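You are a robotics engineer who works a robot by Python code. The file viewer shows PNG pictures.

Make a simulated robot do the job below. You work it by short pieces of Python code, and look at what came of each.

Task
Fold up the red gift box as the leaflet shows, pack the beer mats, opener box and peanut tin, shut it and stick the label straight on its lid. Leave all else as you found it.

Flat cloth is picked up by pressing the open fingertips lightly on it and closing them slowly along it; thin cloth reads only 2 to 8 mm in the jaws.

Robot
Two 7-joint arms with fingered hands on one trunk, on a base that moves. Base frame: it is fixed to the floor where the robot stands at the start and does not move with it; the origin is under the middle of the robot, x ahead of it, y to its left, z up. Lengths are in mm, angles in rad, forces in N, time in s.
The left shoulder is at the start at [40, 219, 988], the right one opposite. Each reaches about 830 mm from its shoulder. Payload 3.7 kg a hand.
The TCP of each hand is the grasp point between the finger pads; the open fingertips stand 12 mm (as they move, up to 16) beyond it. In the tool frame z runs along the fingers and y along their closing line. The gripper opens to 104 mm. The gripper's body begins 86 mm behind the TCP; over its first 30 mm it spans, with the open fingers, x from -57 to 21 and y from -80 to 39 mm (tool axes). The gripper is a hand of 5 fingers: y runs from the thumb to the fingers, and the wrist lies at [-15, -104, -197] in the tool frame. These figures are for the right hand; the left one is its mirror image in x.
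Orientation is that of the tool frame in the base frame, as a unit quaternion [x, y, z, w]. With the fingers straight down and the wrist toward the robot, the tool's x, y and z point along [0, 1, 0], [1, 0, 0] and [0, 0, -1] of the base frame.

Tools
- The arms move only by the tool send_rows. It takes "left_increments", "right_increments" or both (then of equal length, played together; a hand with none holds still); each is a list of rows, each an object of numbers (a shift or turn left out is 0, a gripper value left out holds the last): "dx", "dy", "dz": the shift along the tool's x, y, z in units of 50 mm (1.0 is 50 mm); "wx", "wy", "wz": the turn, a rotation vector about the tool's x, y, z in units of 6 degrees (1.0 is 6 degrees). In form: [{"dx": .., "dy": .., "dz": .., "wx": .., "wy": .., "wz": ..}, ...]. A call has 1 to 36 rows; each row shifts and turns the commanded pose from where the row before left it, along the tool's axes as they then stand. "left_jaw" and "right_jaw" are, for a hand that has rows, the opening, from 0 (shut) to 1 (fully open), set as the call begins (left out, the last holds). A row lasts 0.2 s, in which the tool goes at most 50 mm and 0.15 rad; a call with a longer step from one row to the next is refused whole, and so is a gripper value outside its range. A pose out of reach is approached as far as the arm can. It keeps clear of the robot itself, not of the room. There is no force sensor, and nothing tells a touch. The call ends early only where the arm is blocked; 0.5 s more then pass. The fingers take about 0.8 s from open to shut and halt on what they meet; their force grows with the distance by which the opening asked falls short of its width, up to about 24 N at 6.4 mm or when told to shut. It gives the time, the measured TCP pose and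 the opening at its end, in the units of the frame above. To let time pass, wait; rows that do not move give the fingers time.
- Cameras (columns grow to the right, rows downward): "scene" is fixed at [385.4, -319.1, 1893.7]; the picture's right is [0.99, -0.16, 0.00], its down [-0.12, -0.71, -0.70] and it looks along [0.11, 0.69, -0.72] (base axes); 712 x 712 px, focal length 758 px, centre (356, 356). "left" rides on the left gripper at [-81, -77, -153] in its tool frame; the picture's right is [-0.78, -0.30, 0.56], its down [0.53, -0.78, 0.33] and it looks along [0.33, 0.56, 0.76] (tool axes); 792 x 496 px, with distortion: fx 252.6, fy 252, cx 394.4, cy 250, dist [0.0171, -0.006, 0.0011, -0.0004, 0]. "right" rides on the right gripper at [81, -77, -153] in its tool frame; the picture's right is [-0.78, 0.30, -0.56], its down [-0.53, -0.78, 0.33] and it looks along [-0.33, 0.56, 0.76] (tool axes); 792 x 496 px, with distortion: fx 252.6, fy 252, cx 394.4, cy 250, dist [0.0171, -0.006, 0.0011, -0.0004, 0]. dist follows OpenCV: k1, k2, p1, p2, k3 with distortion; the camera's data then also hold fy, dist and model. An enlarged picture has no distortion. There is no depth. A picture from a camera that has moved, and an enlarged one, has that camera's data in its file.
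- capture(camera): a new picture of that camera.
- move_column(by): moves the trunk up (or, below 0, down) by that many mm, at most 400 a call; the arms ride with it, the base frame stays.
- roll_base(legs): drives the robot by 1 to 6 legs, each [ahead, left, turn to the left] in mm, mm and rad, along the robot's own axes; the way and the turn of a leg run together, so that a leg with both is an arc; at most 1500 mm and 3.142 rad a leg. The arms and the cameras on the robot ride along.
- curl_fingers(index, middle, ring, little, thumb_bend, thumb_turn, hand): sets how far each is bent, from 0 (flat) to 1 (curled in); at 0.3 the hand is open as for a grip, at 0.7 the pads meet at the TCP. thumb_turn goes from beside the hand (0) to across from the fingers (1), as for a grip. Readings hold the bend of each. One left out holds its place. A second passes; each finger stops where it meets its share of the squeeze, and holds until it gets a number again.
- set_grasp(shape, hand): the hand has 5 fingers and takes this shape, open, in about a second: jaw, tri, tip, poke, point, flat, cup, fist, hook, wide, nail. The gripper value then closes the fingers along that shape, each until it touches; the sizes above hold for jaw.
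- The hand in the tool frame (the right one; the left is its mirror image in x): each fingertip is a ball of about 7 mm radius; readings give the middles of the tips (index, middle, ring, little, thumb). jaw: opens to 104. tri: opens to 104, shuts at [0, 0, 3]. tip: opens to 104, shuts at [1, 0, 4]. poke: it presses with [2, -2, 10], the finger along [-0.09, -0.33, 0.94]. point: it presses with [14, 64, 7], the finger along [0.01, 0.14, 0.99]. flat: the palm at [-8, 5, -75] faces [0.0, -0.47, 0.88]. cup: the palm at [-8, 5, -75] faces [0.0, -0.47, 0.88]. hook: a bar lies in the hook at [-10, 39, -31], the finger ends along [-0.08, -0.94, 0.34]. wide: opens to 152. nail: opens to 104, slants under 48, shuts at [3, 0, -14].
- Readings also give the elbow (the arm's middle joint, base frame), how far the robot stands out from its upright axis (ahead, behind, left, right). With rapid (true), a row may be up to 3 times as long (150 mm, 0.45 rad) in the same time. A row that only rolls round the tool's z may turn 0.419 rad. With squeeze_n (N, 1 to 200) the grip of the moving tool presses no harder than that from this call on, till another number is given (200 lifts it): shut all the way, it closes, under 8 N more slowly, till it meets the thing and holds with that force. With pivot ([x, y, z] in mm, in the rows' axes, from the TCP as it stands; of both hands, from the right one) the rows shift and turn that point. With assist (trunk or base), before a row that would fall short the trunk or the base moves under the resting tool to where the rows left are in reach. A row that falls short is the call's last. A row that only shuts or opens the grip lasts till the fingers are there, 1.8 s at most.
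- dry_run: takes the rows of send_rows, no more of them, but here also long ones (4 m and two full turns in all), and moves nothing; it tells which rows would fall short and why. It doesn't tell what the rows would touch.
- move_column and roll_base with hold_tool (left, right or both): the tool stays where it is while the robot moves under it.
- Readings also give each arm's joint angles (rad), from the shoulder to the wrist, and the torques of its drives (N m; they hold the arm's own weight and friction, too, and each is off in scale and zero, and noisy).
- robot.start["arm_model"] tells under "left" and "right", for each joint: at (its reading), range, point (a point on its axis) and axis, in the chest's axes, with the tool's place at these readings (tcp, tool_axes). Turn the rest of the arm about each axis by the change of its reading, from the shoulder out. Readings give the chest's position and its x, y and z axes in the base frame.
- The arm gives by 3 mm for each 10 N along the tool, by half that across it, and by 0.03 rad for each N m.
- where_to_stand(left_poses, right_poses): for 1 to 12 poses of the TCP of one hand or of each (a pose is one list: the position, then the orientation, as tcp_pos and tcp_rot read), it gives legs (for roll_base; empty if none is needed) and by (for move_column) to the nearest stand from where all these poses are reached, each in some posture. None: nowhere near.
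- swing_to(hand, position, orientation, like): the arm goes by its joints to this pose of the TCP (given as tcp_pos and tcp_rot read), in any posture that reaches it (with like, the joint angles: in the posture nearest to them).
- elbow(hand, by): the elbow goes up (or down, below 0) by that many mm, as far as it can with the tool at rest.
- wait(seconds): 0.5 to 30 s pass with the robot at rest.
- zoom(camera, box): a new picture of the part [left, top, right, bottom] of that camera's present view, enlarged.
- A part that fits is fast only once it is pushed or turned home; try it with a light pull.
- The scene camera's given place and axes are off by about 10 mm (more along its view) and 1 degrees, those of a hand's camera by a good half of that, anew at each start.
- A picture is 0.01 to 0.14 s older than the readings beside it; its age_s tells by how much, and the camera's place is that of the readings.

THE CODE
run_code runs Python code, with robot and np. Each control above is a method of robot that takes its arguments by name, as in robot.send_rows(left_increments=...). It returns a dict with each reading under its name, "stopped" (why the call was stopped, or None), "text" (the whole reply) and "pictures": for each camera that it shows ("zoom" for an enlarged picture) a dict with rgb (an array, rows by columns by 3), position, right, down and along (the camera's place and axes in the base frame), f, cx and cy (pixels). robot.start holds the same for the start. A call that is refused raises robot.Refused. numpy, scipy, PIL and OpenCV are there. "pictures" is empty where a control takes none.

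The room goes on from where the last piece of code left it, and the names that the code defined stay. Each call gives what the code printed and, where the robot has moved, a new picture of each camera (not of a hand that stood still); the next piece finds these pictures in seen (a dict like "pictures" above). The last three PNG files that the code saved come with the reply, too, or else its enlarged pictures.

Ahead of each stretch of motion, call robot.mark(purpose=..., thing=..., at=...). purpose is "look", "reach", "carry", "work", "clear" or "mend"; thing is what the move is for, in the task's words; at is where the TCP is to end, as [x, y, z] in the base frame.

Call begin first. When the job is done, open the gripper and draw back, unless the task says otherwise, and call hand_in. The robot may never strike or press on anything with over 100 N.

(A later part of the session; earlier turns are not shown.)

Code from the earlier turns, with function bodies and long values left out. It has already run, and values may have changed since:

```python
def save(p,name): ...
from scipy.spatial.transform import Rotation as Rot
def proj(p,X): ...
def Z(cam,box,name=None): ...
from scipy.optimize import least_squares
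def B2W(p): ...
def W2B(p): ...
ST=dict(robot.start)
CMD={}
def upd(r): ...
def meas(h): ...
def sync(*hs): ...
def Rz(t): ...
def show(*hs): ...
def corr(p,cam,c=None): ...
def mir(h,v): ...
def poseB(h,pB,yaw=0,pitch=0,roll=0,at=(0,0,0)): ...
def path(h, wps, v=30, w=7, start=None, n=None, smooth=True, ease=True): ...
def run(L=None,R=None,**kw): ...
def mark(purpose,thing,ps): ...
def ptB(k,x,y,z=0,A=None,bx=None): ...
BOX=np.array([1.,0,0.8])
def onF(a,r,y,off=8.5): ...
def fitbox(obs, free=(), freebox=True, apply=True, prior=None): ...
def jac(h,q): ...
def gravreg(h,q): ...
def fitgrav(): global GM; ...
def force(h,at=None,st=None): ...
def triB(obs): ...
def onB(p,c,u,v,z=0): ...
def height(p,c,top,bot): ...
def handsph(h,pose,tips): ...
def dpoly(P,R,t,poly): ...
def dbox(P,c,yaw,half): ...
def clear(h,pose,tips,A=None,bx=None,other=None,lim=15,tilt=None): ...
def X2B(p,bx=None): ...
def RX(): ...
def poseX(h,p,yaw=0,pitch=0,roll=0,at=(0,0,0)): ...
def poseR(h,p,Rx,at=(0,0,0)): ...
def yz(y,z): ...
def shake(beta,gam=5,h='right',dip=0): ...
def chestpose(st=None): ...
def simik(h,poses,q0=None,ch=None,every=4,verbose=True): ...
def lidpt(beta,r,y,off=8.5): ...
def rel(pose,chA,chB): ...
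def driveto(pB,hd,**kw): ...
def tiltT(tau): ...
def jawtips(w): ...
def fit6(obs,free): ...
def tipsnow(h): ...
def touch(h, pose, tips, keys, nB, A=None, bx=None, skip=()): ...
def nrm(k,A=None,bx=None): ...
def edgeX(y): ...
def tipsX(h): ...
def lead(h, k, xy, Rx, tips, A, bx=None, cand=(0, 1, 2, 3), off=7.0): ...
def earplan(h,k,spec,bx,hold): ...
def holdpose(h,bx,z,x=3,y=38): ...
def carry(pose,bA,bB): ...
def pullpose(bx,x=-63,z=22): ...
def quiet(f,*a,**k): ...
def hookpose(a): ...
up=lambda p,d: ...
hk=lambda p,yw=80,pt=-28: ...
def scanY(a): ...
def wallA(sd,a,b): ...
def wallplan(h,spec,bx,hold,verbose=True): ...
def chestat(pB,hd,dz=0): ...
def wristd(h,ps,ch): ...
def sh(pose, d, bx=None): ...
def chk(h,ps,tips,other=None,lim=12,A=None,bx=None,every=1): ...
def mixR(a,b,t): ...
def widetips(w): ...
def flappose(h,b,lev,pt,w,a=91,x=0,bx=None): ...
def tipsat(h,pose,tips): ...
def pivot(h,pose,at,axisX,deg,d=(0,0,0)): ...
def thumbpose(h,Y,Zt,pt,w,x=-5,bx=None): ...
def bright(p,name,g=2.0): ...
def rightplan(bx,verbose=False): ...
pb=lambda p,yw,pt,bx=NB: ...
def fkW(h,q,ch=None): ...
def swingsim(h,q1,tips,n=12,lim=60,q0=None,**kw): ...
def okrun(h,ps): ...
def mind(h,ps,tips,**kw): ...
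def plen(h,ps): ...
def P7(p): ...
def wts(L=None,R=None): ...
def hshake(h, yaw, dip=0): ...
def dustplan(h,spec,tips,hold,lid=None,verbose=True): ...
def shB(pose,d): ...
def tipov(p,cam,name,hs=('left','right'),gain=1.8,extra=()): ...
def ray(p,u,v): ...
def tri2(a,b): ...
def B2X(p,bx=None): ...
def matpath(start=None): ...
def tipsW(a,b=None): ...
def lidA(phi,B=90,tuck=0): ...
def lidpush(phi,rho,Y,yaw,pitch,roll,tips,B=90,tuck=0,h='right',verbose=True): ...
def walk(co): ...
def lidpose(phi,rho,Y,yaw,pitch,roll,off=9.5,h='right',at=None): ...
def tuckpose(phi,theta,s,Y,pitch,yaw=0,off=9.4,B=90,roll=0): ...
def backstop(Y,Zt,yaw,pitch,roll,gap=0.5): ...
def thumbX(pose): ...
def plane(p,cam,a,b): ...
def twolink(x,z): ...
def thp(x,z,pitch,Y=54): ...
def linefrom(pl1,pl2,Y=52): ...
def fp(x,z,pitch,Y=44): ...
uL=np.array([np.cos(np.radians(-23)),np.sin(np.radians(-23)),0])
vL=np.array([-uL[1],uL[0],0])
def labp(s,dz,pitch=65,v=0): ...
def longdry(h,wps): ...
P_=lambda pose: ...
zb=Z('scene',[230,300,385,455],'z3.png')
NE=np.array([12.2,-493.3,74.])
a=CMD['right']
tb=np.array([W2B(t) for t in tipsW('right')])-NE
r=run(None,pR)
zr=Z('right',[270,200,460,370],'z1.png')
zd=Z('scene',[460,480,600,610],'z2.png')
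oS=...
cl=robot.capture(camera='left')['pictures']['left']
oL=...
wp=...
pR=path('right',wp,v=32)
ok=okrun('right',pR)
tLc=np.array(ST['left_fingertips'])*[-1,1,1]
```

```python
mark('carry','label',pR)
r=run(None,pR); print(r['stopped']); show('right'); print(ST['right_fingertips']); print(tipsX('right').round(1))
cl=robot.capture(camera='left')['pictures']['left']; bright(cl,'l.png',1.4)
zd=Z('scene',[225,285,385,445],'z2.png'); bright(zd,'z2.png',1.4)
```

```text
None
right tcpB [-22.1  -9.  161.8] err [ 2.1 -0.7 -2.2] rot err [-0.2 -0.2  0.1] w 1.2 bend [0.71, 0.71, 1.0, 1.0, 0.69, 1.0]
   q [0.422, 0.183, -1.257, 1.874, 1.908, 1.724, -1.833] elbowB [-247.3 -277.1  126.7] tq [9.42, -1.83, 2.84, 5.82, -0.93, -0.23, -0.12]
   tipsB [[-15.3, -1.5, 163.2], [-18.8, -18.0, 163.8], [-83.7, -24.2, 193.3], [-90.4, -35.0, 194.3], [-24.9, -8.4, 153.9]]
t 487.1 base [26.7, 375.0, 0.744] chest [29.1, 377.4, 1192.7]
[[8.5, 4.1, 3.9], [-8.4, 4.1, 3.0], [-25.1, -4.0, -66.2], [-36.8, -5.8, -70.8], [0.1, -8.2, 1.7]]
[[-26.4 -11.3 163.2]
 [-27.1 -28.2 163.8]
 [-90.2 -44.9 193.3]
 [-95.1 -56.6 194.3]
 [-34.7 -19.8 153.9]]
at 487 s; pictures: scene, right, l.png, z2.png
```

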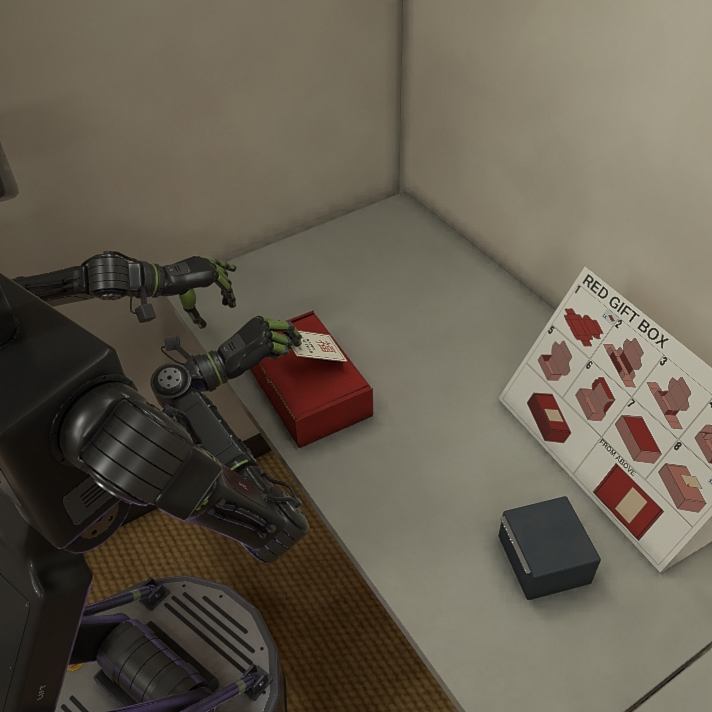

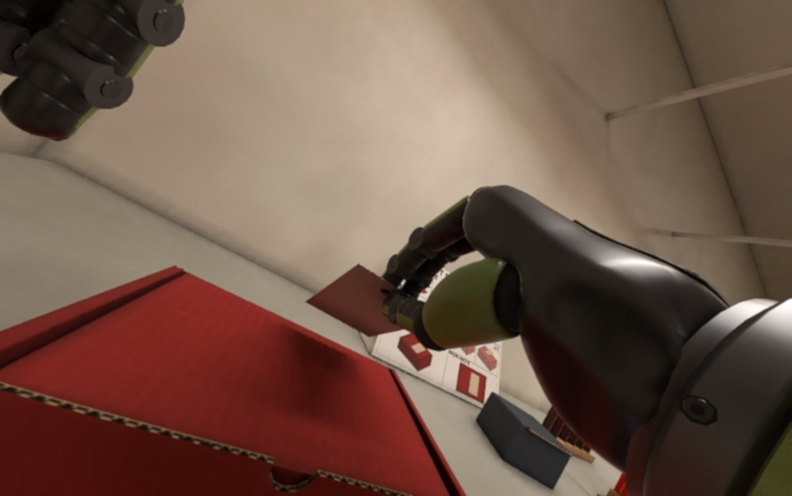

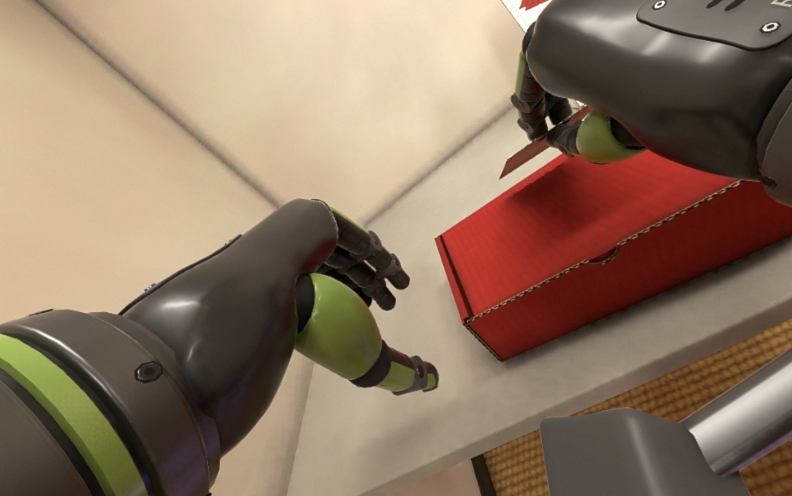

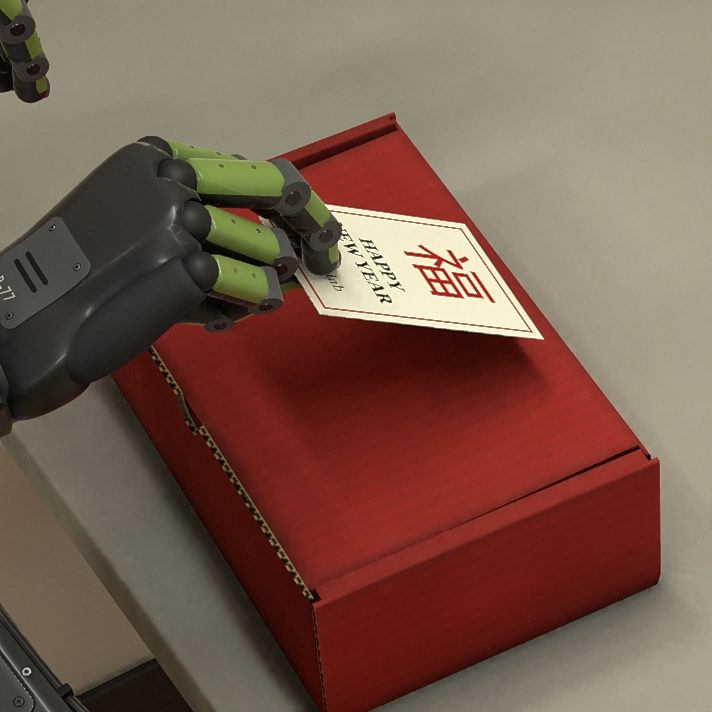

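```python
zr=Z('right',[280,245,440,385],'z1.png'); bright(zr,'z1.png',1.8)
zr2=Z('right',[130,240,480,496],'z2.png'); bright(zr2,'z2.png',1.8)
zl=Z('left',[420,90,650,290],'z3.png'); bright(zl,'z3.png',1.6)
```

```text
at 487 s; pictures: z1.png, z2.png, z3.png
```

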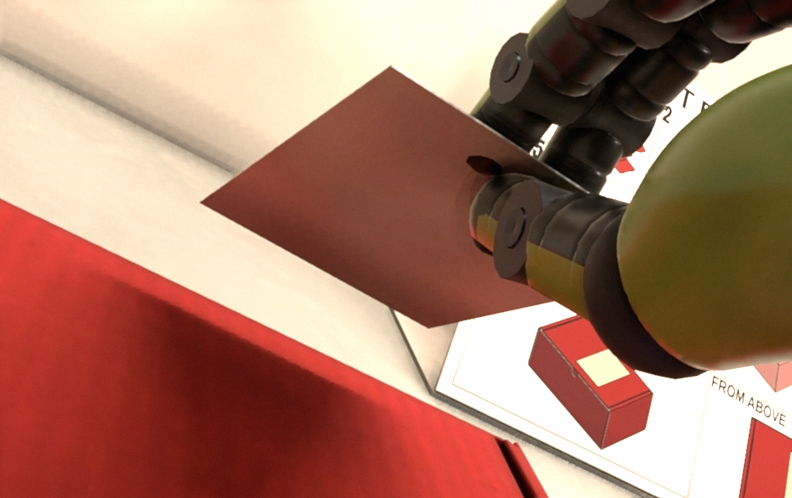

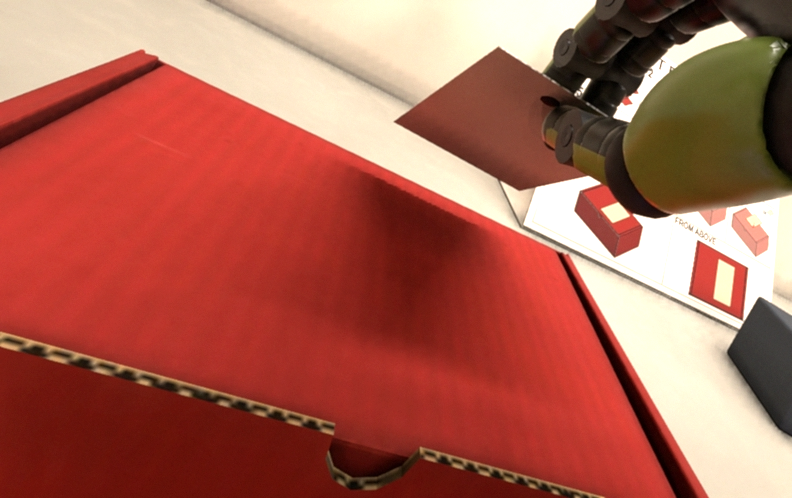

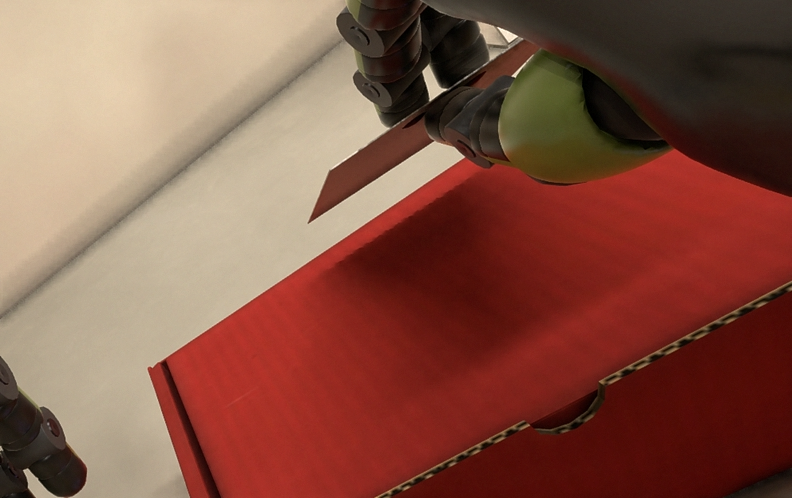

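```python
LW,LH=114.,75.
LCN={'FL':(LW/2,LH/2),'FR':(LW/2,-LH/2),'NL':(-LW/2,LH/2),'NR':(-LW/2,-LH/2)}
BF={'LF':(-77.7,121,79.3),'LB':(77.7,121,79.3),'RF':(-77.7,-121,79.3),'RB':(77.7,-121,79.3),'LF0':(-77.7,121,0),'RF0':(-77.7,-121,0),'RB0':(77.7,-121,0),'N':(-76,0,78)}
def labR(l): return Rot.from_euler('ZYX',l[3:6],degrees=True).as_matrix()
def labpt(l,k): return np.array(l[:3])+labR(l)@np.array([*LCN[k],0])
def bundle(obs,l0,flat=None,verbose=True):
    cams=sorted({o[1] for o in obs}); SG={'scene':(0.1,3.),'left':(0.4,1.5),'right':(0.4,1.5)}
    PC_=[corr(o[0],o[1]) for o in obs]
    def res(x):
        bx=x[:3]; l=x[3:9]; out=[]
        for (p,cam,k,uv),q in zip(obs,PC_):
            Xb=np.array(BF[k]) if k in BF else labpt(l,k)
            X=B2W(Rz(np.radians(bx[2]))@Xb+[bx[0],bx[1],0]); c=x[9+6*cams.index(cam):15+6*cams.index(cam)]
            o=np.array(q['position'],float); X=o+Rot.from_rotvec(np.radians(c[:3])).apply(X-o)+c[3:]
            dv=X-o; rr=np.linalg.norm(dv); dd=dv@np.array(q['along'])
            out+=list((proj(q,X)[0]-uv)/p['f']*dd*dd/rr/0.6)
        for i,cam in enumerate(cams): out+=list(x[9+6*i:12+6*i]/SG[cam][0])+list(x[12+6*i:15+6*i]/SG[cam][1])
        if flat: out+=[(l[2]-flat[0])/0.7,(l[4]-flat[1])/0.4,l[5]/0.4]
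        return np.array(out)
    s=least_squares(res,np.r_[BOX,l0,np.zeros(6*len(cams))]); l=s.x[3:9]
    if verbose:
        print('box',s.x[:3].round(1),'label c',l[:3].round(1),'yaw,pitch,roll',l[3:].round(1)); print({k:labpt(l,k).round(1).tolist() for k in LCN}); print('res mm',(s.fun[:2*len(obs)]*0.6).round(1))
    return s.x[:3],l
obsB=[(zb,'scene','LF',(55,171)),(zb,'scene','LB',(383,47)),(zb,'scene','RF',(300,553)),(zb,'scene','RB',(657,405)),(zb,'scene','RF0',(318,681)),(zb,'scene','RB0',(657,532)),(zb,'scene','N',(175,354))]
obs=obsB+[(zd,'scene','FL',(463,225)),(zd,'scene','FR',(543,339)),(zd,'scene','NR',(320,314)),
 (zr2,'right','LB',(143,50)),(zr2,'right','RB',(568,254)),(zr2,'right','N',(378,439.5)),(zr,'right','FL',(200,203)),(zr,'right','NL',(391,66)),(zr,'right','FR',(428,328)),
 (cl,'left','LF',(462,321)),(zl,'left','LB',(148,368)),(zl,'left','N',(565,404)),(cl,'left','LF0',(499,361)),(zl,'left','FL',(308,223)),(zl,'left','NL',(329,170))]
bx,l=bundle(obs,[10,-20,130,0,35,0])
print('tips in that box frame',[B2X(W2B(t),bx).round(1).tolist() for t in tipsW('right')[[0,1,4]]])
```

```text
box [10.2  7.7 -8.9] label c [ 10.9 -21.9 136.6] yaw,pitch,roll [-1.2 32.9  1.1]
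{'FL': [60.0, 14.6, 106.3], 'FR': [57.6, -60.4, 105.0], 'NL': [-35.7, 16.6, 168.2], 'NR': [-38.1, -58.3, 166.9]}
res mm [-0.2 -0.3 -0.  -0.1  0.5  0.7 -0.1 -0.5 -0.5  0.6  0.2  0.4  0.2 -0.4  0.4 -0.1 -0.1 -0.1 -0.3 -0.3  0.   0.   0.1  0.1  0.  -0.4  0.   0.   0.1
 -0.  -0.3 -0.  -0.1  1.1 -0.2 -1.3 -1.7 -0.5  1.2  0.9  0.1  0.1  0.4 -0.1]
tips in that box frame [[-23.7, -13.0, 163.2], [-24.6, -29.9, 163.8], [-32.1, -21.4, 153.9]]
at 487 s; pictures: none, as the robot has not moved
```

```python
BOX[:]=bx
pR_,RR_=meas('right')
def ontoolx(p,cam,u,v,x):
    o,d=ray(corr(p,cam),u,v); o_=RR_.T@(o-pR_); d_=RR_.T@d; return (o_+d_*(x-o_[0])/d_[0]).round(1)
print('DIP hub',ontoolx(zr,'right',514,229,9),ontoolx(zl,'left',467,148,9))
print('PIP idx',ontoolx(zr,'right',511,66,17))
for u,v in [(472,225),(510,279),(587,315),(640,368),(700,376),(790,360)]: print('R under',ontoolx(zr,'right',u,v,2))
for u,v in [(428,130),(480,168),(520,172),(560,184),(620,172)]: print('L under',ontoolx(zl,'left',u,v,4))
```

```text
DIP hub [  9.  -17.6 -17.3] [  9.  -16.4 -16.3]
PIP idx [ 17.   12.9 -11.6]
R under [ 2.  -7.8 12.7]
R under [  2.  -22.   -8.6]
R under [  2.  -30.8 -33.7]
R under [  2.  -39.3 -48.1]
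R under [  2.  -40.7 -59.4]
R under [  2.  -39.5 -72.7]
L under [ 4.  -3.8 15.1]
L under [  4.  -23.1  -0.4]
L under [  4.  -29.8 -20.3]
L under [  4. -37. -34.]
L under [  4.  -39.6 -58. ]
at 487 s; pictures: none, as the robot has not moved
```

```python
print(LCN,BF,obsB and [(o[1],o[2],o[3]) for o in obsB])
sync(); show()
ps_=robot.capture(camera='scene')['pictures']['scene']; save(ps_,'s.png')
pl_=robot.capture(camera='left')['pictures']['left']; save(pl_,'l.png')
pr_=robot.capture(camera='right')['pictures']['right']; save(pr_,'r.png')
```

```text
{'FL': (57.0, 37.5), 'FR': (57.0, -37.5), 'NL': (-57.0, 37.5), 'NR': (-57.0, -37.5)} {'LF': (-77.7, 121, 79.3), 'LB': (77.7, 121, 79.3), 'RF': (-77.7, -121, 79.3), 'RB': (77.7, -121, 79.3), 'LF0': (-77.7, 121, 0), 'RF0': (-77.7, -121, 0), 'RB0': (77.7, -121, 0), 'N': (-76, 0, 78)} [('scene', 'LF', (55, 171)), ('scene', 'LB', (383, 47)), ('scene', 'RF', (300, 553)), ('scene', 'RB', (657, 405)), ('scene', 'RF0', (318, 681)), ('scene', 'RB0', (657, 532)), ('scene', 'N', (175, 354))]
left tcpB [-65.3 159.7 157.6] err [0. 0. 0.] rot err [0. 0. 0.] w 51.7 bend [0.65, 0.7, 0.66, 0.33, 0.38, 0.98]
   q [0.405, 0.815, -0.721, 2.306, 0.246, -1.005, 0.74] elbowB [-449.1  394.2  207.5] tq [8.29, 4.52, 5.75, 4.06, -0.55, 0.84, 0.1]
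   tipsB [[-52.6, 151.6, 158.6], [-57.5, 169.5, 154.3], [-49.1, 186.0, 162.9], [-16.5, 195.1, 198.3], [-111.1, 166.5, 132.0]]
right tcpB [-22.1  -9.  161.8] err [0. 0. 0.] rot err [0. 0. 0.] w 1.2 bend [0.71, 0.71, 1.0, 1.0, 0.69, 1.0]
   q [0.422, 0.183, -1.257, 1.874, 1.908, 1.724, -1.833] elbowB [-247.3 -277.1  126.7] tq [9.42, -1.83, 2.84, 5.82, -0.93, -0.23, -0.12]
   tipsB [[-15.3, -1.5, 163.2], [-18.8, -18.0, 163.8], [-83.7, -24.2, 193.3], [-90.4, -35.0, 194.3], [-24.9, -8.4, 153.9]]
t 487.1 base [26.7, 375.0, 0.744] chest [29.1, 377.4, 1192.7]
at 487 s; pictures: s.png, l.png, r.png
```

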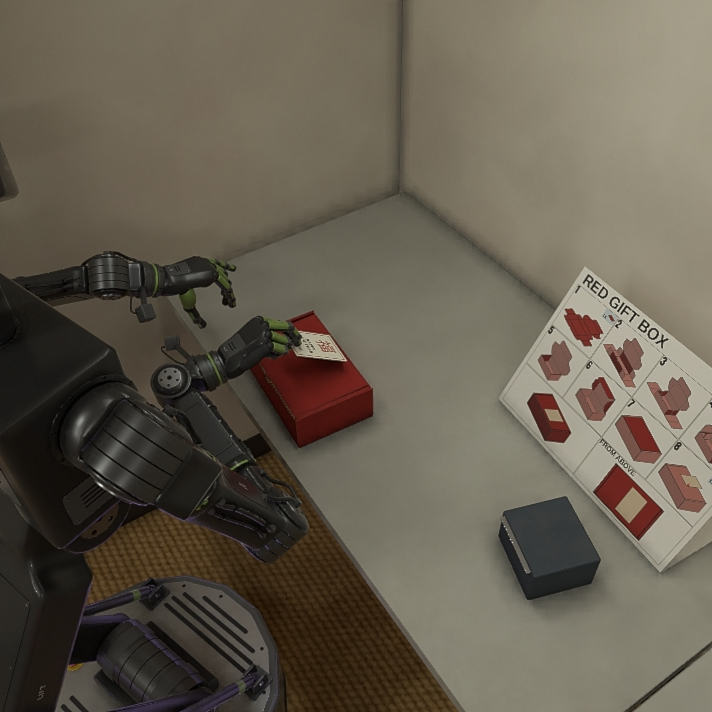

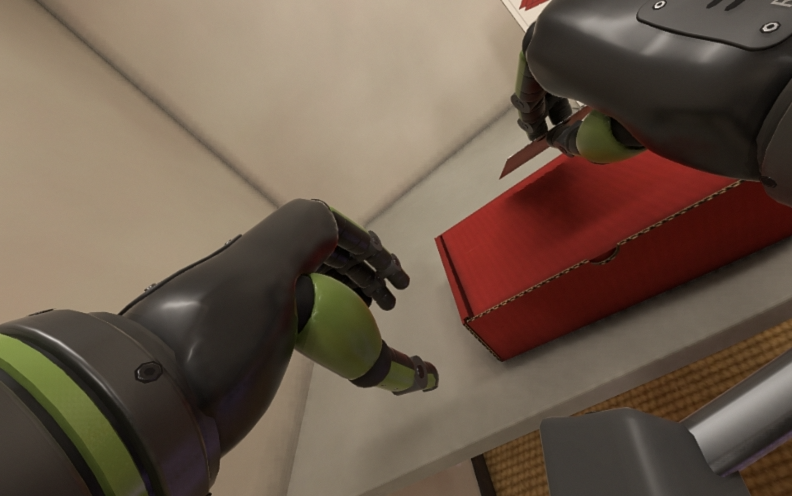

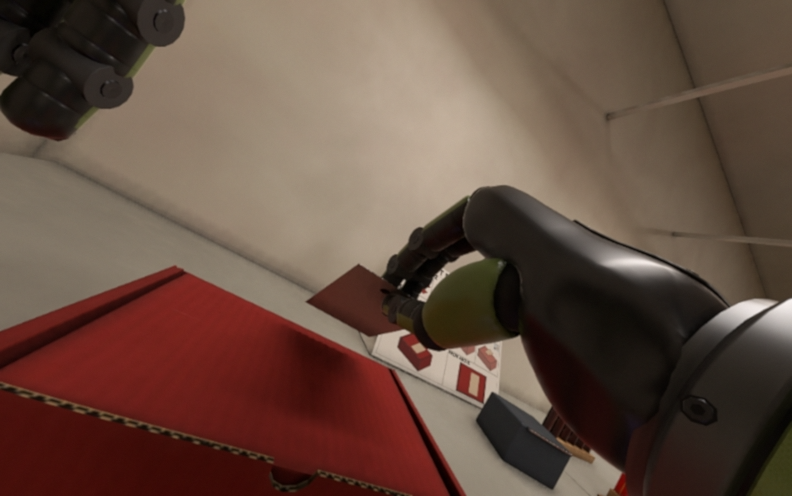

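```python
z1=Z('scene',[560,400,712,552],'a.png'); z2=Z('scene',[245,300,395,450],'b.png'); z3=Z('right',[380,300,520,420],'c.png')
```

```text
at 487 s; pictures: a.png, b.png, c.png
```

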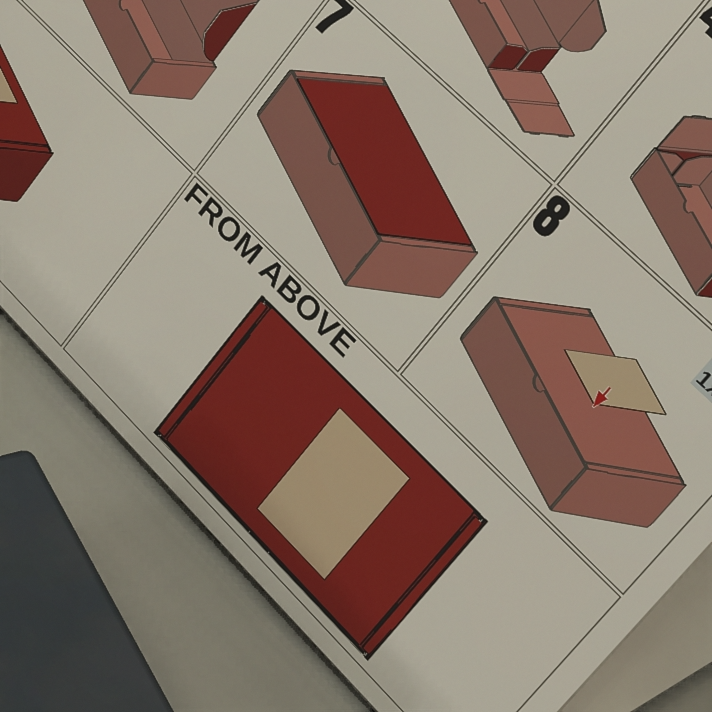

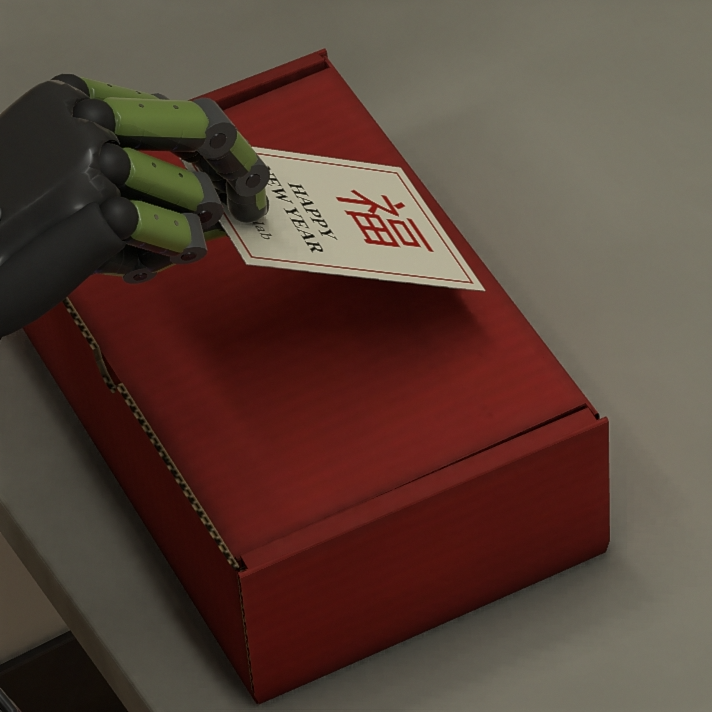

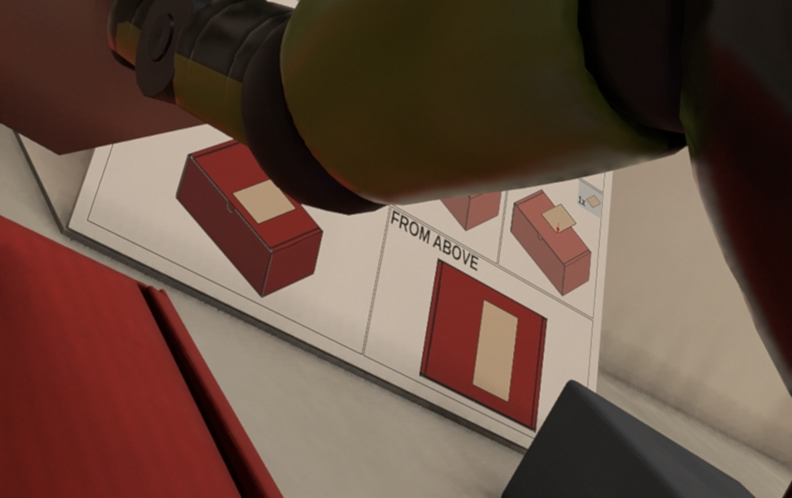

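```python
import cv2
src=np.float32([(264,297),(486,521),(367,658),(155,432)]); dst=np.float32([(77.7,121),(77.7,-121),(-77.7,-121),(-77.7,121)])
Hh=cv2.getPerspectiveTransform(src,dst)
print(cv2.perspectiveTransform(np.float32([[(340,408),(409,479),(325,579),(258,509)]]),Hh).round(1))
print([ (o[0]['f'],o[0]['cx'],o[0]['cy']) for o in obsB][:1], z2['f'],z2['cx'],z2['cy'])
zl=Z('left',[420,90,760,370],'a.png'); zr=Z('right',[140,230,480,496],'b.png')
print(tipsX('right').round(1)); print(B2X(W2B(CMD['right'][0])))
```

```text
[[[ 56.7  18.3]
  [ 56.2 -57.2]
  [-56.9 -57.9]
  [-57.5  17.1]]]
[(3482.6, 578.8, 257.2)] 3598.7 526.9 265.8
[[-23.7 -13.  163.2]
 [-24.6 -29.9 163.8]
 [-87.8 -46.1 193.3]
 [-92.7 -57.8 194.3]
 [-32.1 -21.4 153.9]]
[-29.2 -21.5 161.8]
at 487 s; pictures: a.png, b.png
```

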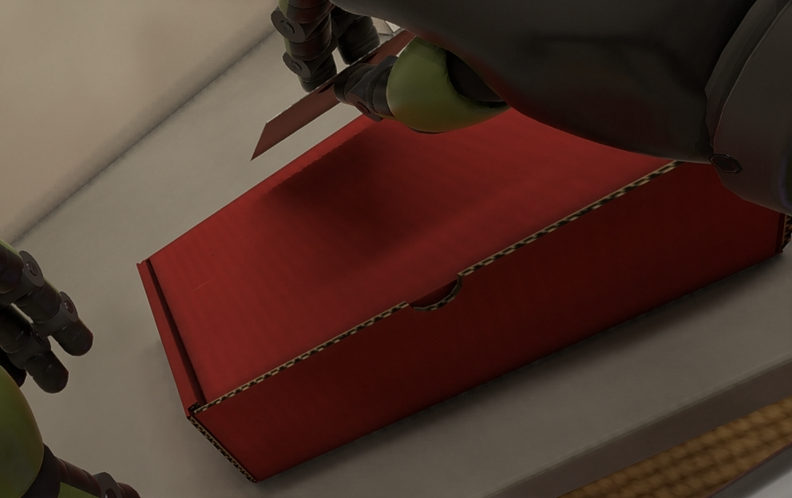

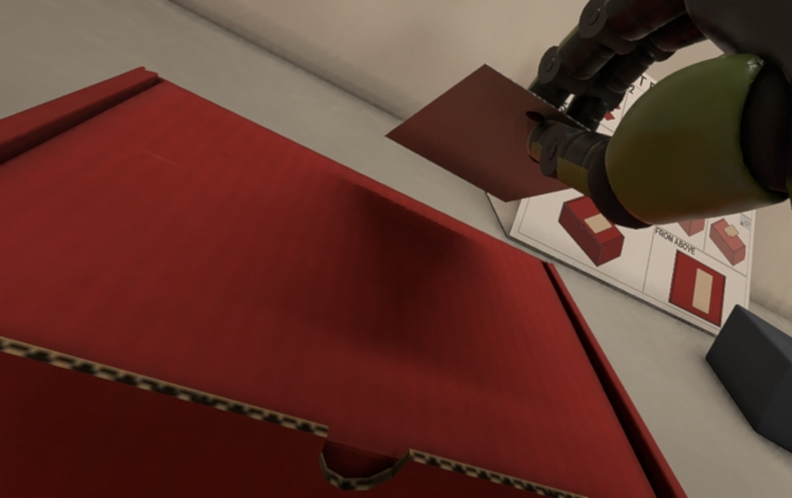

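```python
pR,RR=CMD['right']
tp=np.array(ST['right_fingertips'],float); PIN=((tp[0]+tp[1])/2+tp[4])/2; print('PIN',PIN)
Rl0=Rot.from_euler('ZYX',[-1.2,33,1.1],degrees=True).as_matrix()
FE0=np.array([58.8,-22.9,105.7])
def moved(pose,Rl_from,fe_from,Rl_to,fe_to):
    Q=RX()@Rl_to@Rl_from.T@RX().T; a=B2W(X2B(fe_from)); b=B2W(X2B(fe_to))
    return b+Q@(pose[0]-a),Q@pose[1]
for sl in (33,29,26):
    g=moved(CMD['right'],Rl0,FE0,Rot.from_euler('ZYX',[0,sl,0],degrees=True).as_matrix(),[57,-19.8,83])
    psR=path('right',[g],v=10,w=2); print(sl,B2X(W2B(g[0])).round(1),okrun('right',psR)[1][:300])
```

```text
PIN [ 0.1 -2.   2.6]
33 [-31.  -20.2 139.1] every row is in reach
right fingertips at the last pose, as now bent (base frame): [[401.0, 658.0, 923.0], [407.0, 642.0, 924.0], [354.0, 605.0, 954.0], [353.0, 592.0, 955.0], [397.0, 648.0, 914.0]]
29 [-34.7 -20.2 132.8] every row is in reach
right fingertips at the last pose, as now bent (base frame): [[397.0, 657.0, 917.0], [403.0, 641.0, 918.0], [348.0, 603.0, 943.0], [348.0, 590.0, 944.0], [394.0, 647.0, 907.0]]
26 [-37.2 -20.2 128. ] every row is in reach
right fingertips at the last pose, as now bent (base frame): [[395.0, 656.0, 913.0], [401.0, 640.0, 913.0], [345.0, 602.0, 935.0], [344.0, 589.0, 936.0], [392.0, 646.0, 902.0]]
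at 487 s; pictures: scene
```

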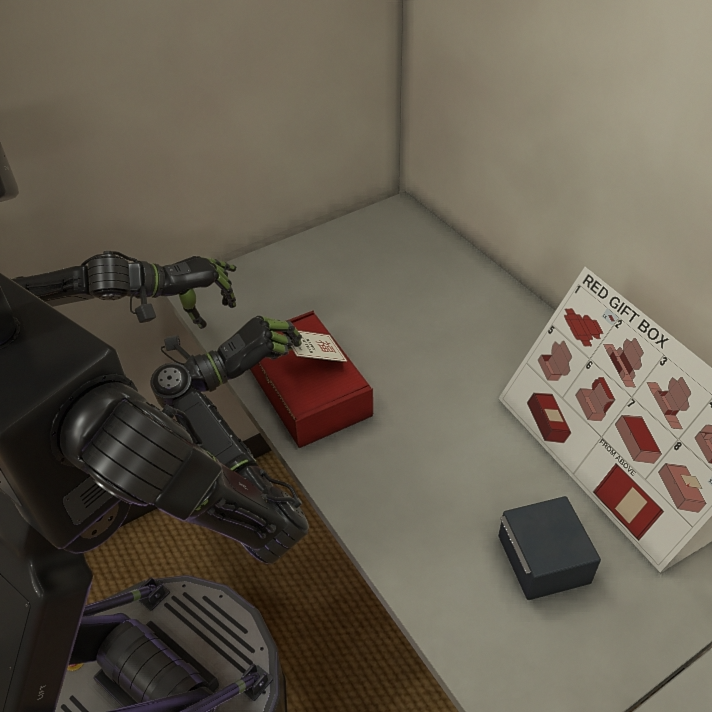

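```python
def pinX(pose): return B2X(W2B(pose[0]+pose[1]@PIN))
g1=moved(CMD['right'],Rl0,FE0,Rot.from_euler('ZYX',[0,29,0],degrees=True).as_matrix(),[57,-19.8,83])
print('pin',pinX(g1))
g2=sh(g1,[0,0,-4.1]); p2=pinX(g2); rad=np.hypot(57-p2[0],p2[2]-78.9); a0=np.degrees(np.arctan2(p2[2]-78.9,57-p2[0])); print(rad,a0)
arc=[sh(g2,np.array([57-rad*np.cos(np.radians(a)),p2[1],78.9+rad*np.sin(np.radians(a))])-p2) for a in np.linspace(a0,8.5,6)[1:]]
print([B2X(W2B(a[0])).round(1).tolist() for a in arc])
back=sh(arc[-1],[-45,0,3])
psR=path('right',[g1,g2]+arc+[back],v=10,w=2); print(okrun('right',psR)[1][:200]); simik('right',psR,every=4)
POKE=(2,-2,10)
for yw,pt in((-50,20),(-60,20),(-65,25)):
    hL=poseX('left',[44,-20,81],yw,pt,0,at=POKE); hv=sh(hL,[0,0,30])
    psL=path('left',[hv,hL],v=40,w=7); print(yw,pt,okrun('left',psL)[1][:100]); simik('left',psL,every=50)
    tl=[[2,-2,3],[-11,10,-35],[-27,10,-35],[-42,10,-40],[0,-30,-40]]
    print(clear('left',hL,tl,other=('right',arc[-1],[list(t) for t in tp]),lim=60))
```

```text
pin [-33.4 -20.2 129.8]
101.81883321669962 27.381894361066166
[[-37.6, -20.2, 122.7], [-40.1, -20.2, 116.5], [-42.2, -20.2, 110.1], [-43.8, -20.2, 103.6], [-45.0, -20.2, 97.0]]
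every row is in reach
right fingertips at the last pose, as now bent (base frame): [[345.0, 638.0, 885.0], [351.0, 623.0, 885.0], [296.0, 585.0, 911.0], [295.0, 572.0, 911.0], [342.0, 628.0, 875.0]]
   0 [0.42, 0.18, -1.27, 1.86, 1.89, 1.72, -1.81] e0.0 elb [-249. -278.  125.] wr [-246.   12.  170.]
   4 [0.38, 0.2, -1.33, 1.74, 1.82, 1.7, -1.68] e0.0 elb [-257. -285.  121.] wr [-254.    8.  121.]
   8 [0.35, 0.18, -1.36, 1.67, 1.79, 1.72, -1.61] e0.0 elb [-268. -283.  116.] wr [-266.   10.   97.]
   12 [0.3, 0.15, -1.41, 1.7, 1.72, 1.78, -1.66] e0.0 elb [-285. -277.  110.] wr [-305.   16.  100.]
-50 20 every row is in reach
left fingertips at the last pose, as now bent (base frame): [[482.0, 662.0, 87
   0 [0.47, 0.76, -0.77, 2.25, 0.29, -1.0, 0.68] e0.0 elb [-426.  385.  205.] wr [-222.  191.  290.]
   8 [0.9, 0.29, -1.05, 1.35, 1.4, -0.78, -0.62] e0.0 elb [-271.  286.  226.] wr [-21. 133. 241.]
B/f0:25 lid/tip0:2 other/thumb:34
-60 20 every row is in reach
left fingertips at the last pose, as now bent (base frame): [[480.0, 661.0, 87
   0 [0.46, 0.78, -0.76, 2.26, 0.29, -0.99, 0.69] e0.0 elb [-431.  388.  207.] wr [-226.  195.  290.]
   10 [0.93, 0.24, -1.0, 1.19, 1.59, -0.93, -0.93] e0.0 elb [-258.  271.  233.] wr [  6. 143. 241.]
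B/tip0:26 lid/tip0:2 other/thumb:44
-65 25 every row is in reach
left fingertips at the last pose, as now bent (base frame): [[478.0, 661.0, 87
   0 [0.46, 0.78, -0.76, 2.26, 0.3, -0.97, 0.69] e0.0 elb [-432.  389.  208.] wr [-226.  196.  289.]
   10 [0.91, 0.21, -0.96, 1.09, 1.75, -0.99, -1.16] e0.0 elb [-257.  264.  229.] wr [ 17. 159. 225.]
B/tip0:26 lid/tip0:2 other/thumb:49
at 487 s; pictures: scene
```

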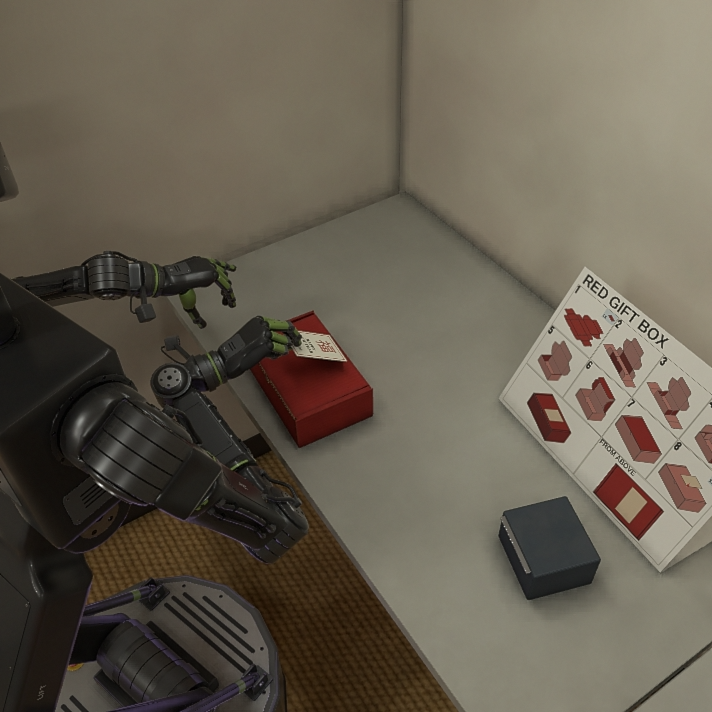

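```python
hL=poseX('left',[44,-20,81],-50,20,0,at=POKE); hv=sh(hL,[0,4,32])
mid=poseX('left',[20,70,138],-35,22,0,at=POKE)
psL=path('left',[mid,hv],v=32,w=6); psR=path('right',[g1],n=len(psL))
print(len(psL),okrun('left',psL)[0],okrun('right',psR)[0])
mark('reach','label',psL)
upd(robot.set_grasp(shape='poke',hand='left')); print(ST['left_fingertips'],ST['left_bend'])
tl=ST['left_fingertips']
ds=[clear('left',a,tl,other=('right',b,[list(t) for t in tp]),lim=20) for a,b in zip(psL,psR)]; print(ds)
if not any(ds):
    mark('carry','label',psR)
    run(psL,psR); show(); print(tipsX('left').round(1),tipsX('right').round(1))
```

```text
10 True True
[[-1.6, 4.1, 3.7], [9.6, -2.9, -42.2], [25.6, -6.9, -52.5], [37.7, -9.0, -56.9], [-10.5, 0.1, -37.7]] [0.69, 0.9, 0.93, 0.93, 1.0, 0.93]
['', '', '', '', '', '', '', '', 'other/tip3:17', 'other/tip3:16']
at 489 s; pictures: scene, left
```

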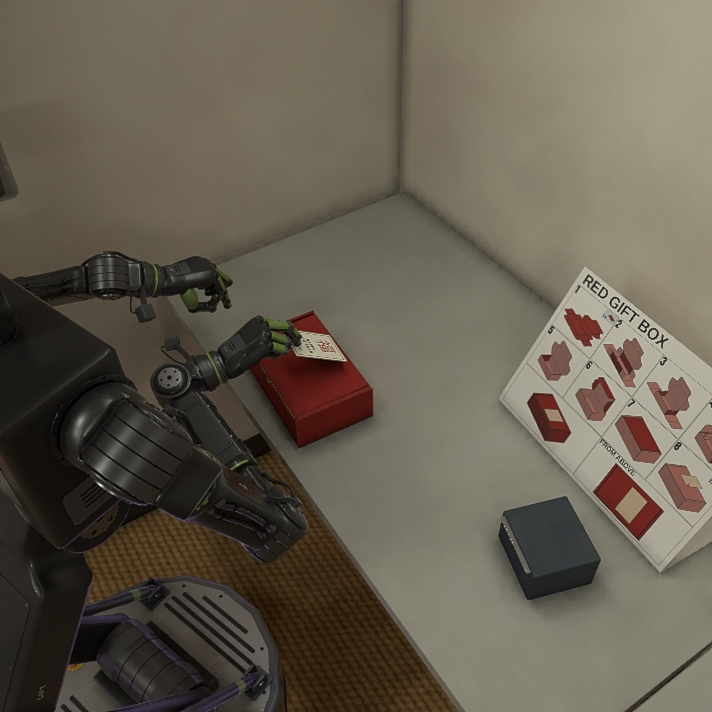

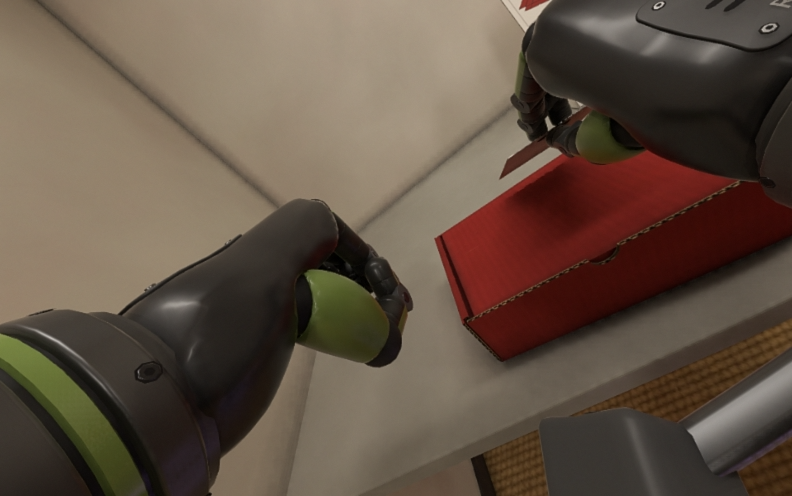

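```python
tl=[list(mir('left',t)) for t in ST['left_fingertips']]; PK=tl[0]
hL=poseX('left',[44,-20,88],-50,20,0,at=PK); hv=sh(hL,[0,4,30])
mid=poseX('left',[20,70,143],-35,22,0,at=PK)
psL=path('left',[mid,hv],v=32,w=6); psR=path('right',[g1],n=len(psL))
ds=[clear('left',a,tl,other=('right',b,[list(t) for t in tp]),lim=20) for a,b in zip(psL,psR)]; print(ds,okrun('left',psL)[0])
if not any(ds):
    mark('carry','label',psR)
    run(psL,psR); show(); print(tipsX('left').round(1),tipsX('right').round(1))
    zs=Z('scene',[245,300,395,450],'a.png'); zr=Z('right',[140,200,520,440],'b.png')
```

```text
['', '', '', '', '', '', '', '', '', ''] True
left tcpB [ 50.1 -11.3 119.4] err [ 0.2 -1.6 -0.7] rot err [-0.1  0.3  0. ] w 0.3 bend [0.71, 0.93, 0.95, 0.96, 1.0, 1.0]
   q [0.99, 0.342, -1.126, 1.403, 1.443, -0.768, -0.538] elbowB [-265.3  303.3  249.7] tq [14.89, -1.33, 6.9, 3.4, 0.4, 1.0, 0.12]
   tipsB [[49.3, -14.5, 117.0], [48.2, 9.2, 162.8], [58.8, 23.8, 169.1], [68.1, 33.3, 174.4], [35.9, -0.1, 157.0]]
right tcpB [-28.1  -4.6 132.8] err [-0.8  2.3 -0. ] rot err [ 0.1  0.1 -0.5] w 1.2 bend [0.71, 0.71, 1.0, 1.0, 0.69, 1.0]
   q [0.389, 0.197, -1.311, 1.773, 1.826, 1.698, -1.719] elbowB [-254.4 -281.9  121.5] tq [9.04, -2.53, 2.99, 5.82, -0.91, -0.12, -0.19]
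   tipsB [[-21.6, 3.1, 134.4], [-24.7, -13.5, 135.2], [-91.3, -20.4, 160.8], [-97.8, -31.3, 161.5], [-30.0, -5.2, 124.9]]
t 491.4 base [26.7, 375.0, 0.744] chest [30.1, 377.9, 1192.4]
[[ 42.2 -15.9 117. ]
 [ 37.4   7.3 162.8]
 [ 45.6  23.4 169.1]
 [ 53.3  34.2 174.4]
 [ 26.7  -3.8 157. ]] [[ -30.6   -9.4  134.4]
 [ -31.2  -26.3  135.2]
 [ -95.8  -43.6  160.8]
 [-100.6  -55.3  161.5]
 [ -37.7  -19.   124.9]]
at 491 s; pictures: scene, right, left, a.png, b.png
```

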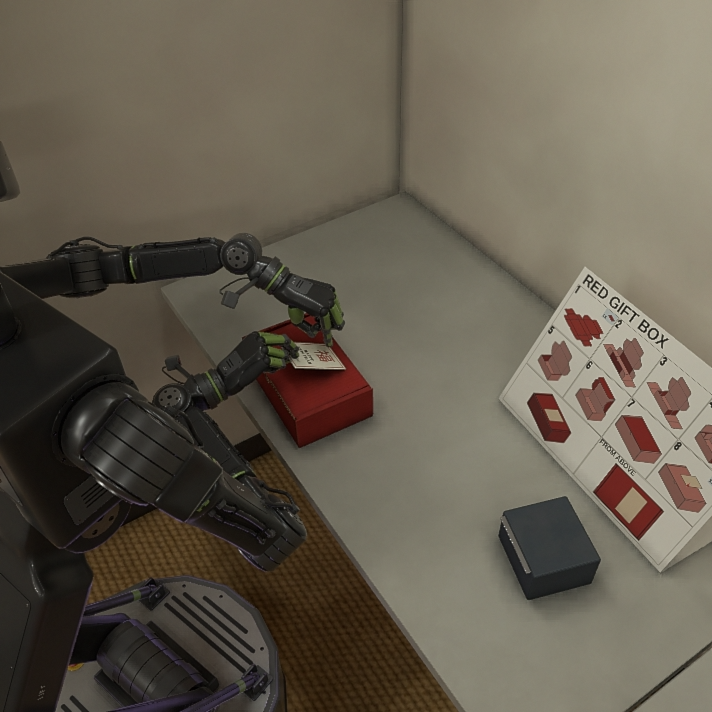

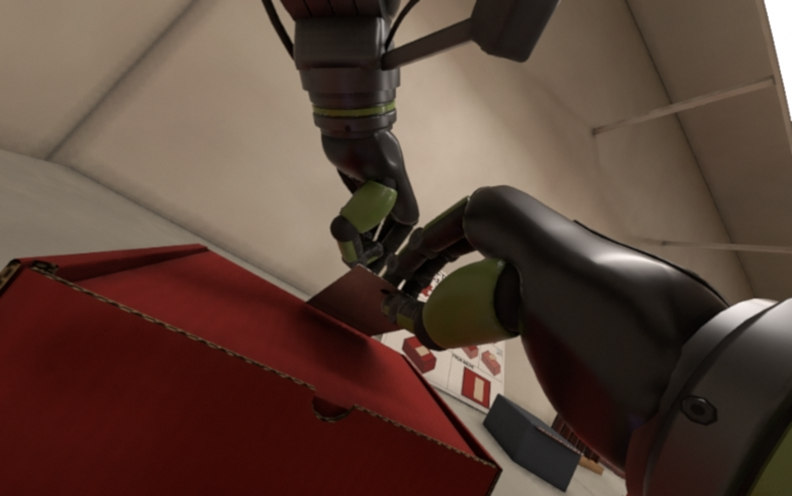

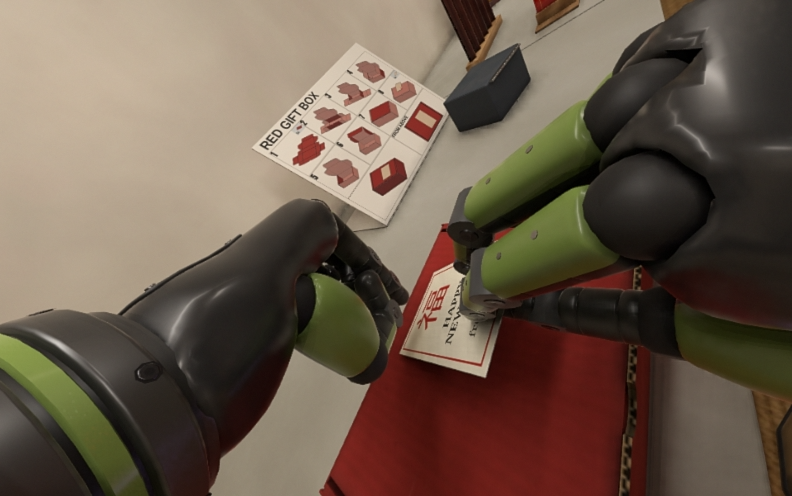

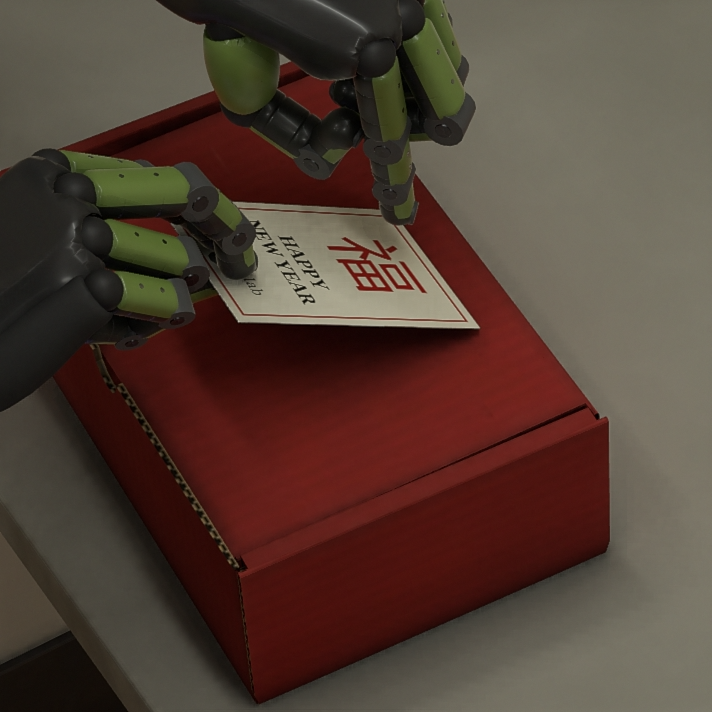

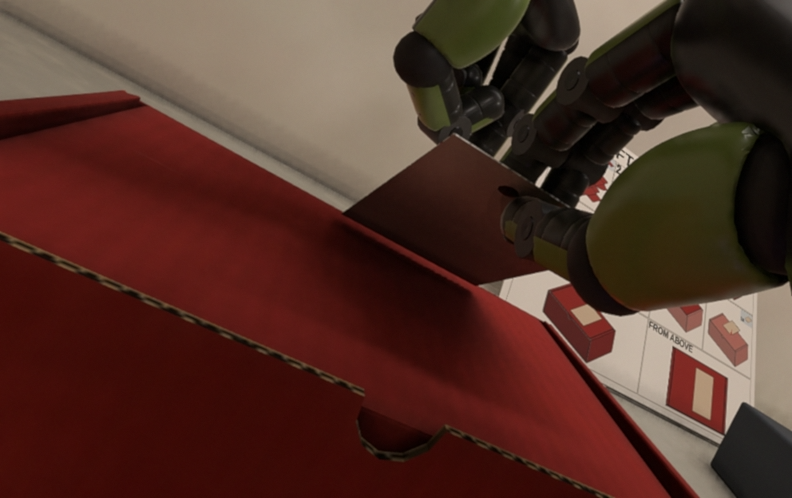

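```python
zl=Z('left',[300,210,700,496],'a.png'); zl2=Z('left',[385,245,545,395],'b.png'); zr2=Z('right',[0,225,520,496],'c.png')
```

```text
at 491 s; pictures: a.png, b.png, c.png
```

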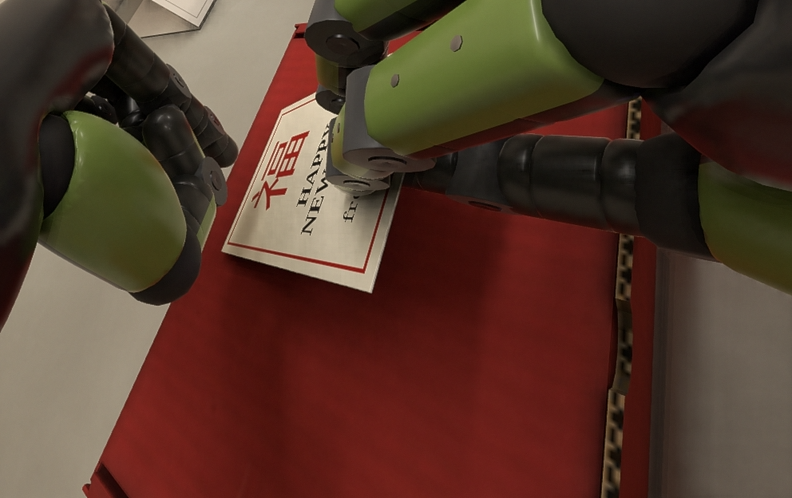

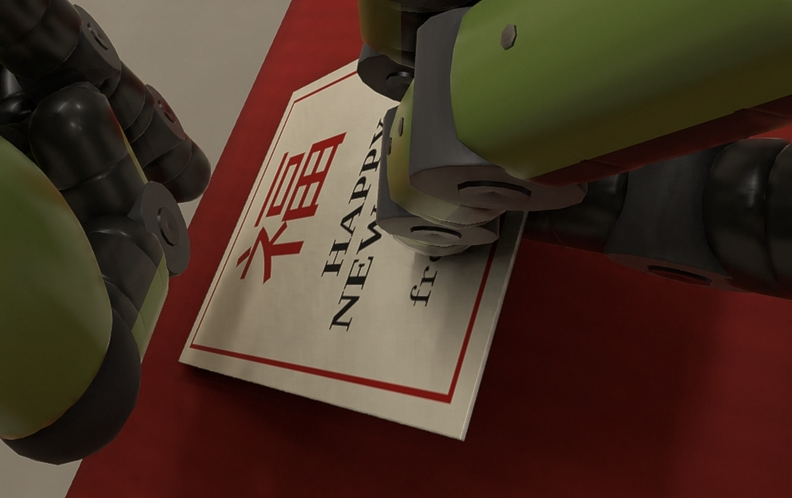

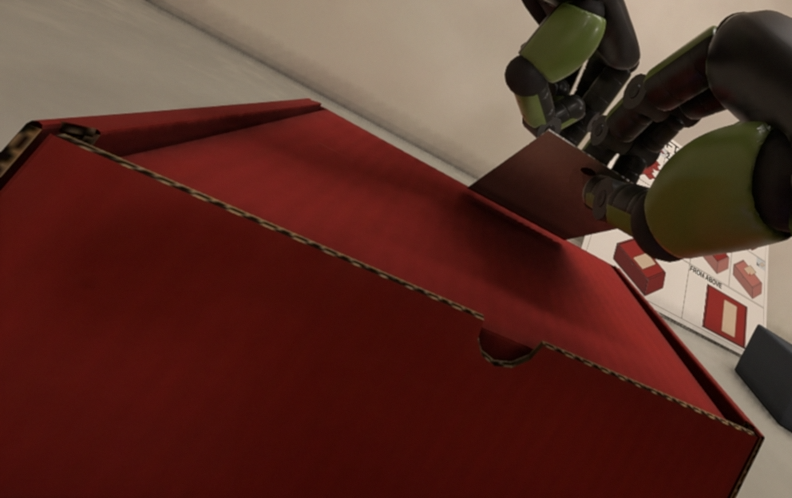

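```python
obs=obsB+[(zs,'scene','FR',(480,328)),(zs,'scene','NR',(237,322)),
 (zl2,'left','FL',(179,362)),(zl2,'left','NL',(464,440)),(zl2,'left','FR',(293,93)),
 (zl,'left','RB',(296,25)),(zl,'left','LB',(81,487)),
 (zr,'right','FL',(342,212)),(zr,'right','NL',(455,134)),(zr,'right','FR',(475,286)),(zr,'right','LB',(124,91)),(zr,'right','N',(404,409)),
 (zr2,'right','LF',(34,122)),(zr2,'right','RF',(764,438))]
bx,l=bundle(obs,[7,-19,110,0,29,0])
print((labpt(l,'FL')+labpt(l,'FR'))/2)
```

```text
box [ 8.5  8.3 -9. ] label c [  6.4 -20.2 110.1] yaw,pitch,roll [-0.1 28.9 -0.1]
{'FL': [56.3, 17.2, 82.5], 'FR': [56.2, -57.8, 82.6], 'NL': [-43.5, 17.4, 137.6], 'NR': [-43.6, -57.6, 137.7]}
res mm [-0.1 -0.4  0.2 -0.2  0.4  0.7 -0.1 -0.5 -0.6  0.6  0.2  0.4  0.2 -0.5 -0.2 -0.3  0.1  0.  -0.3 -0.4 -0.1  0.2  0.2  0.3 -0.1 -0.2  0.2  0.2  0.
  0.5  0.3  0.1 -0.  -0.1 -0.2 -0.3  0.1  0.   0.  -0.4  0.1 -0.2]
[ 56.3 -20.3  82.6]
at 491 s; pictures: none, as the robot has not moved
```

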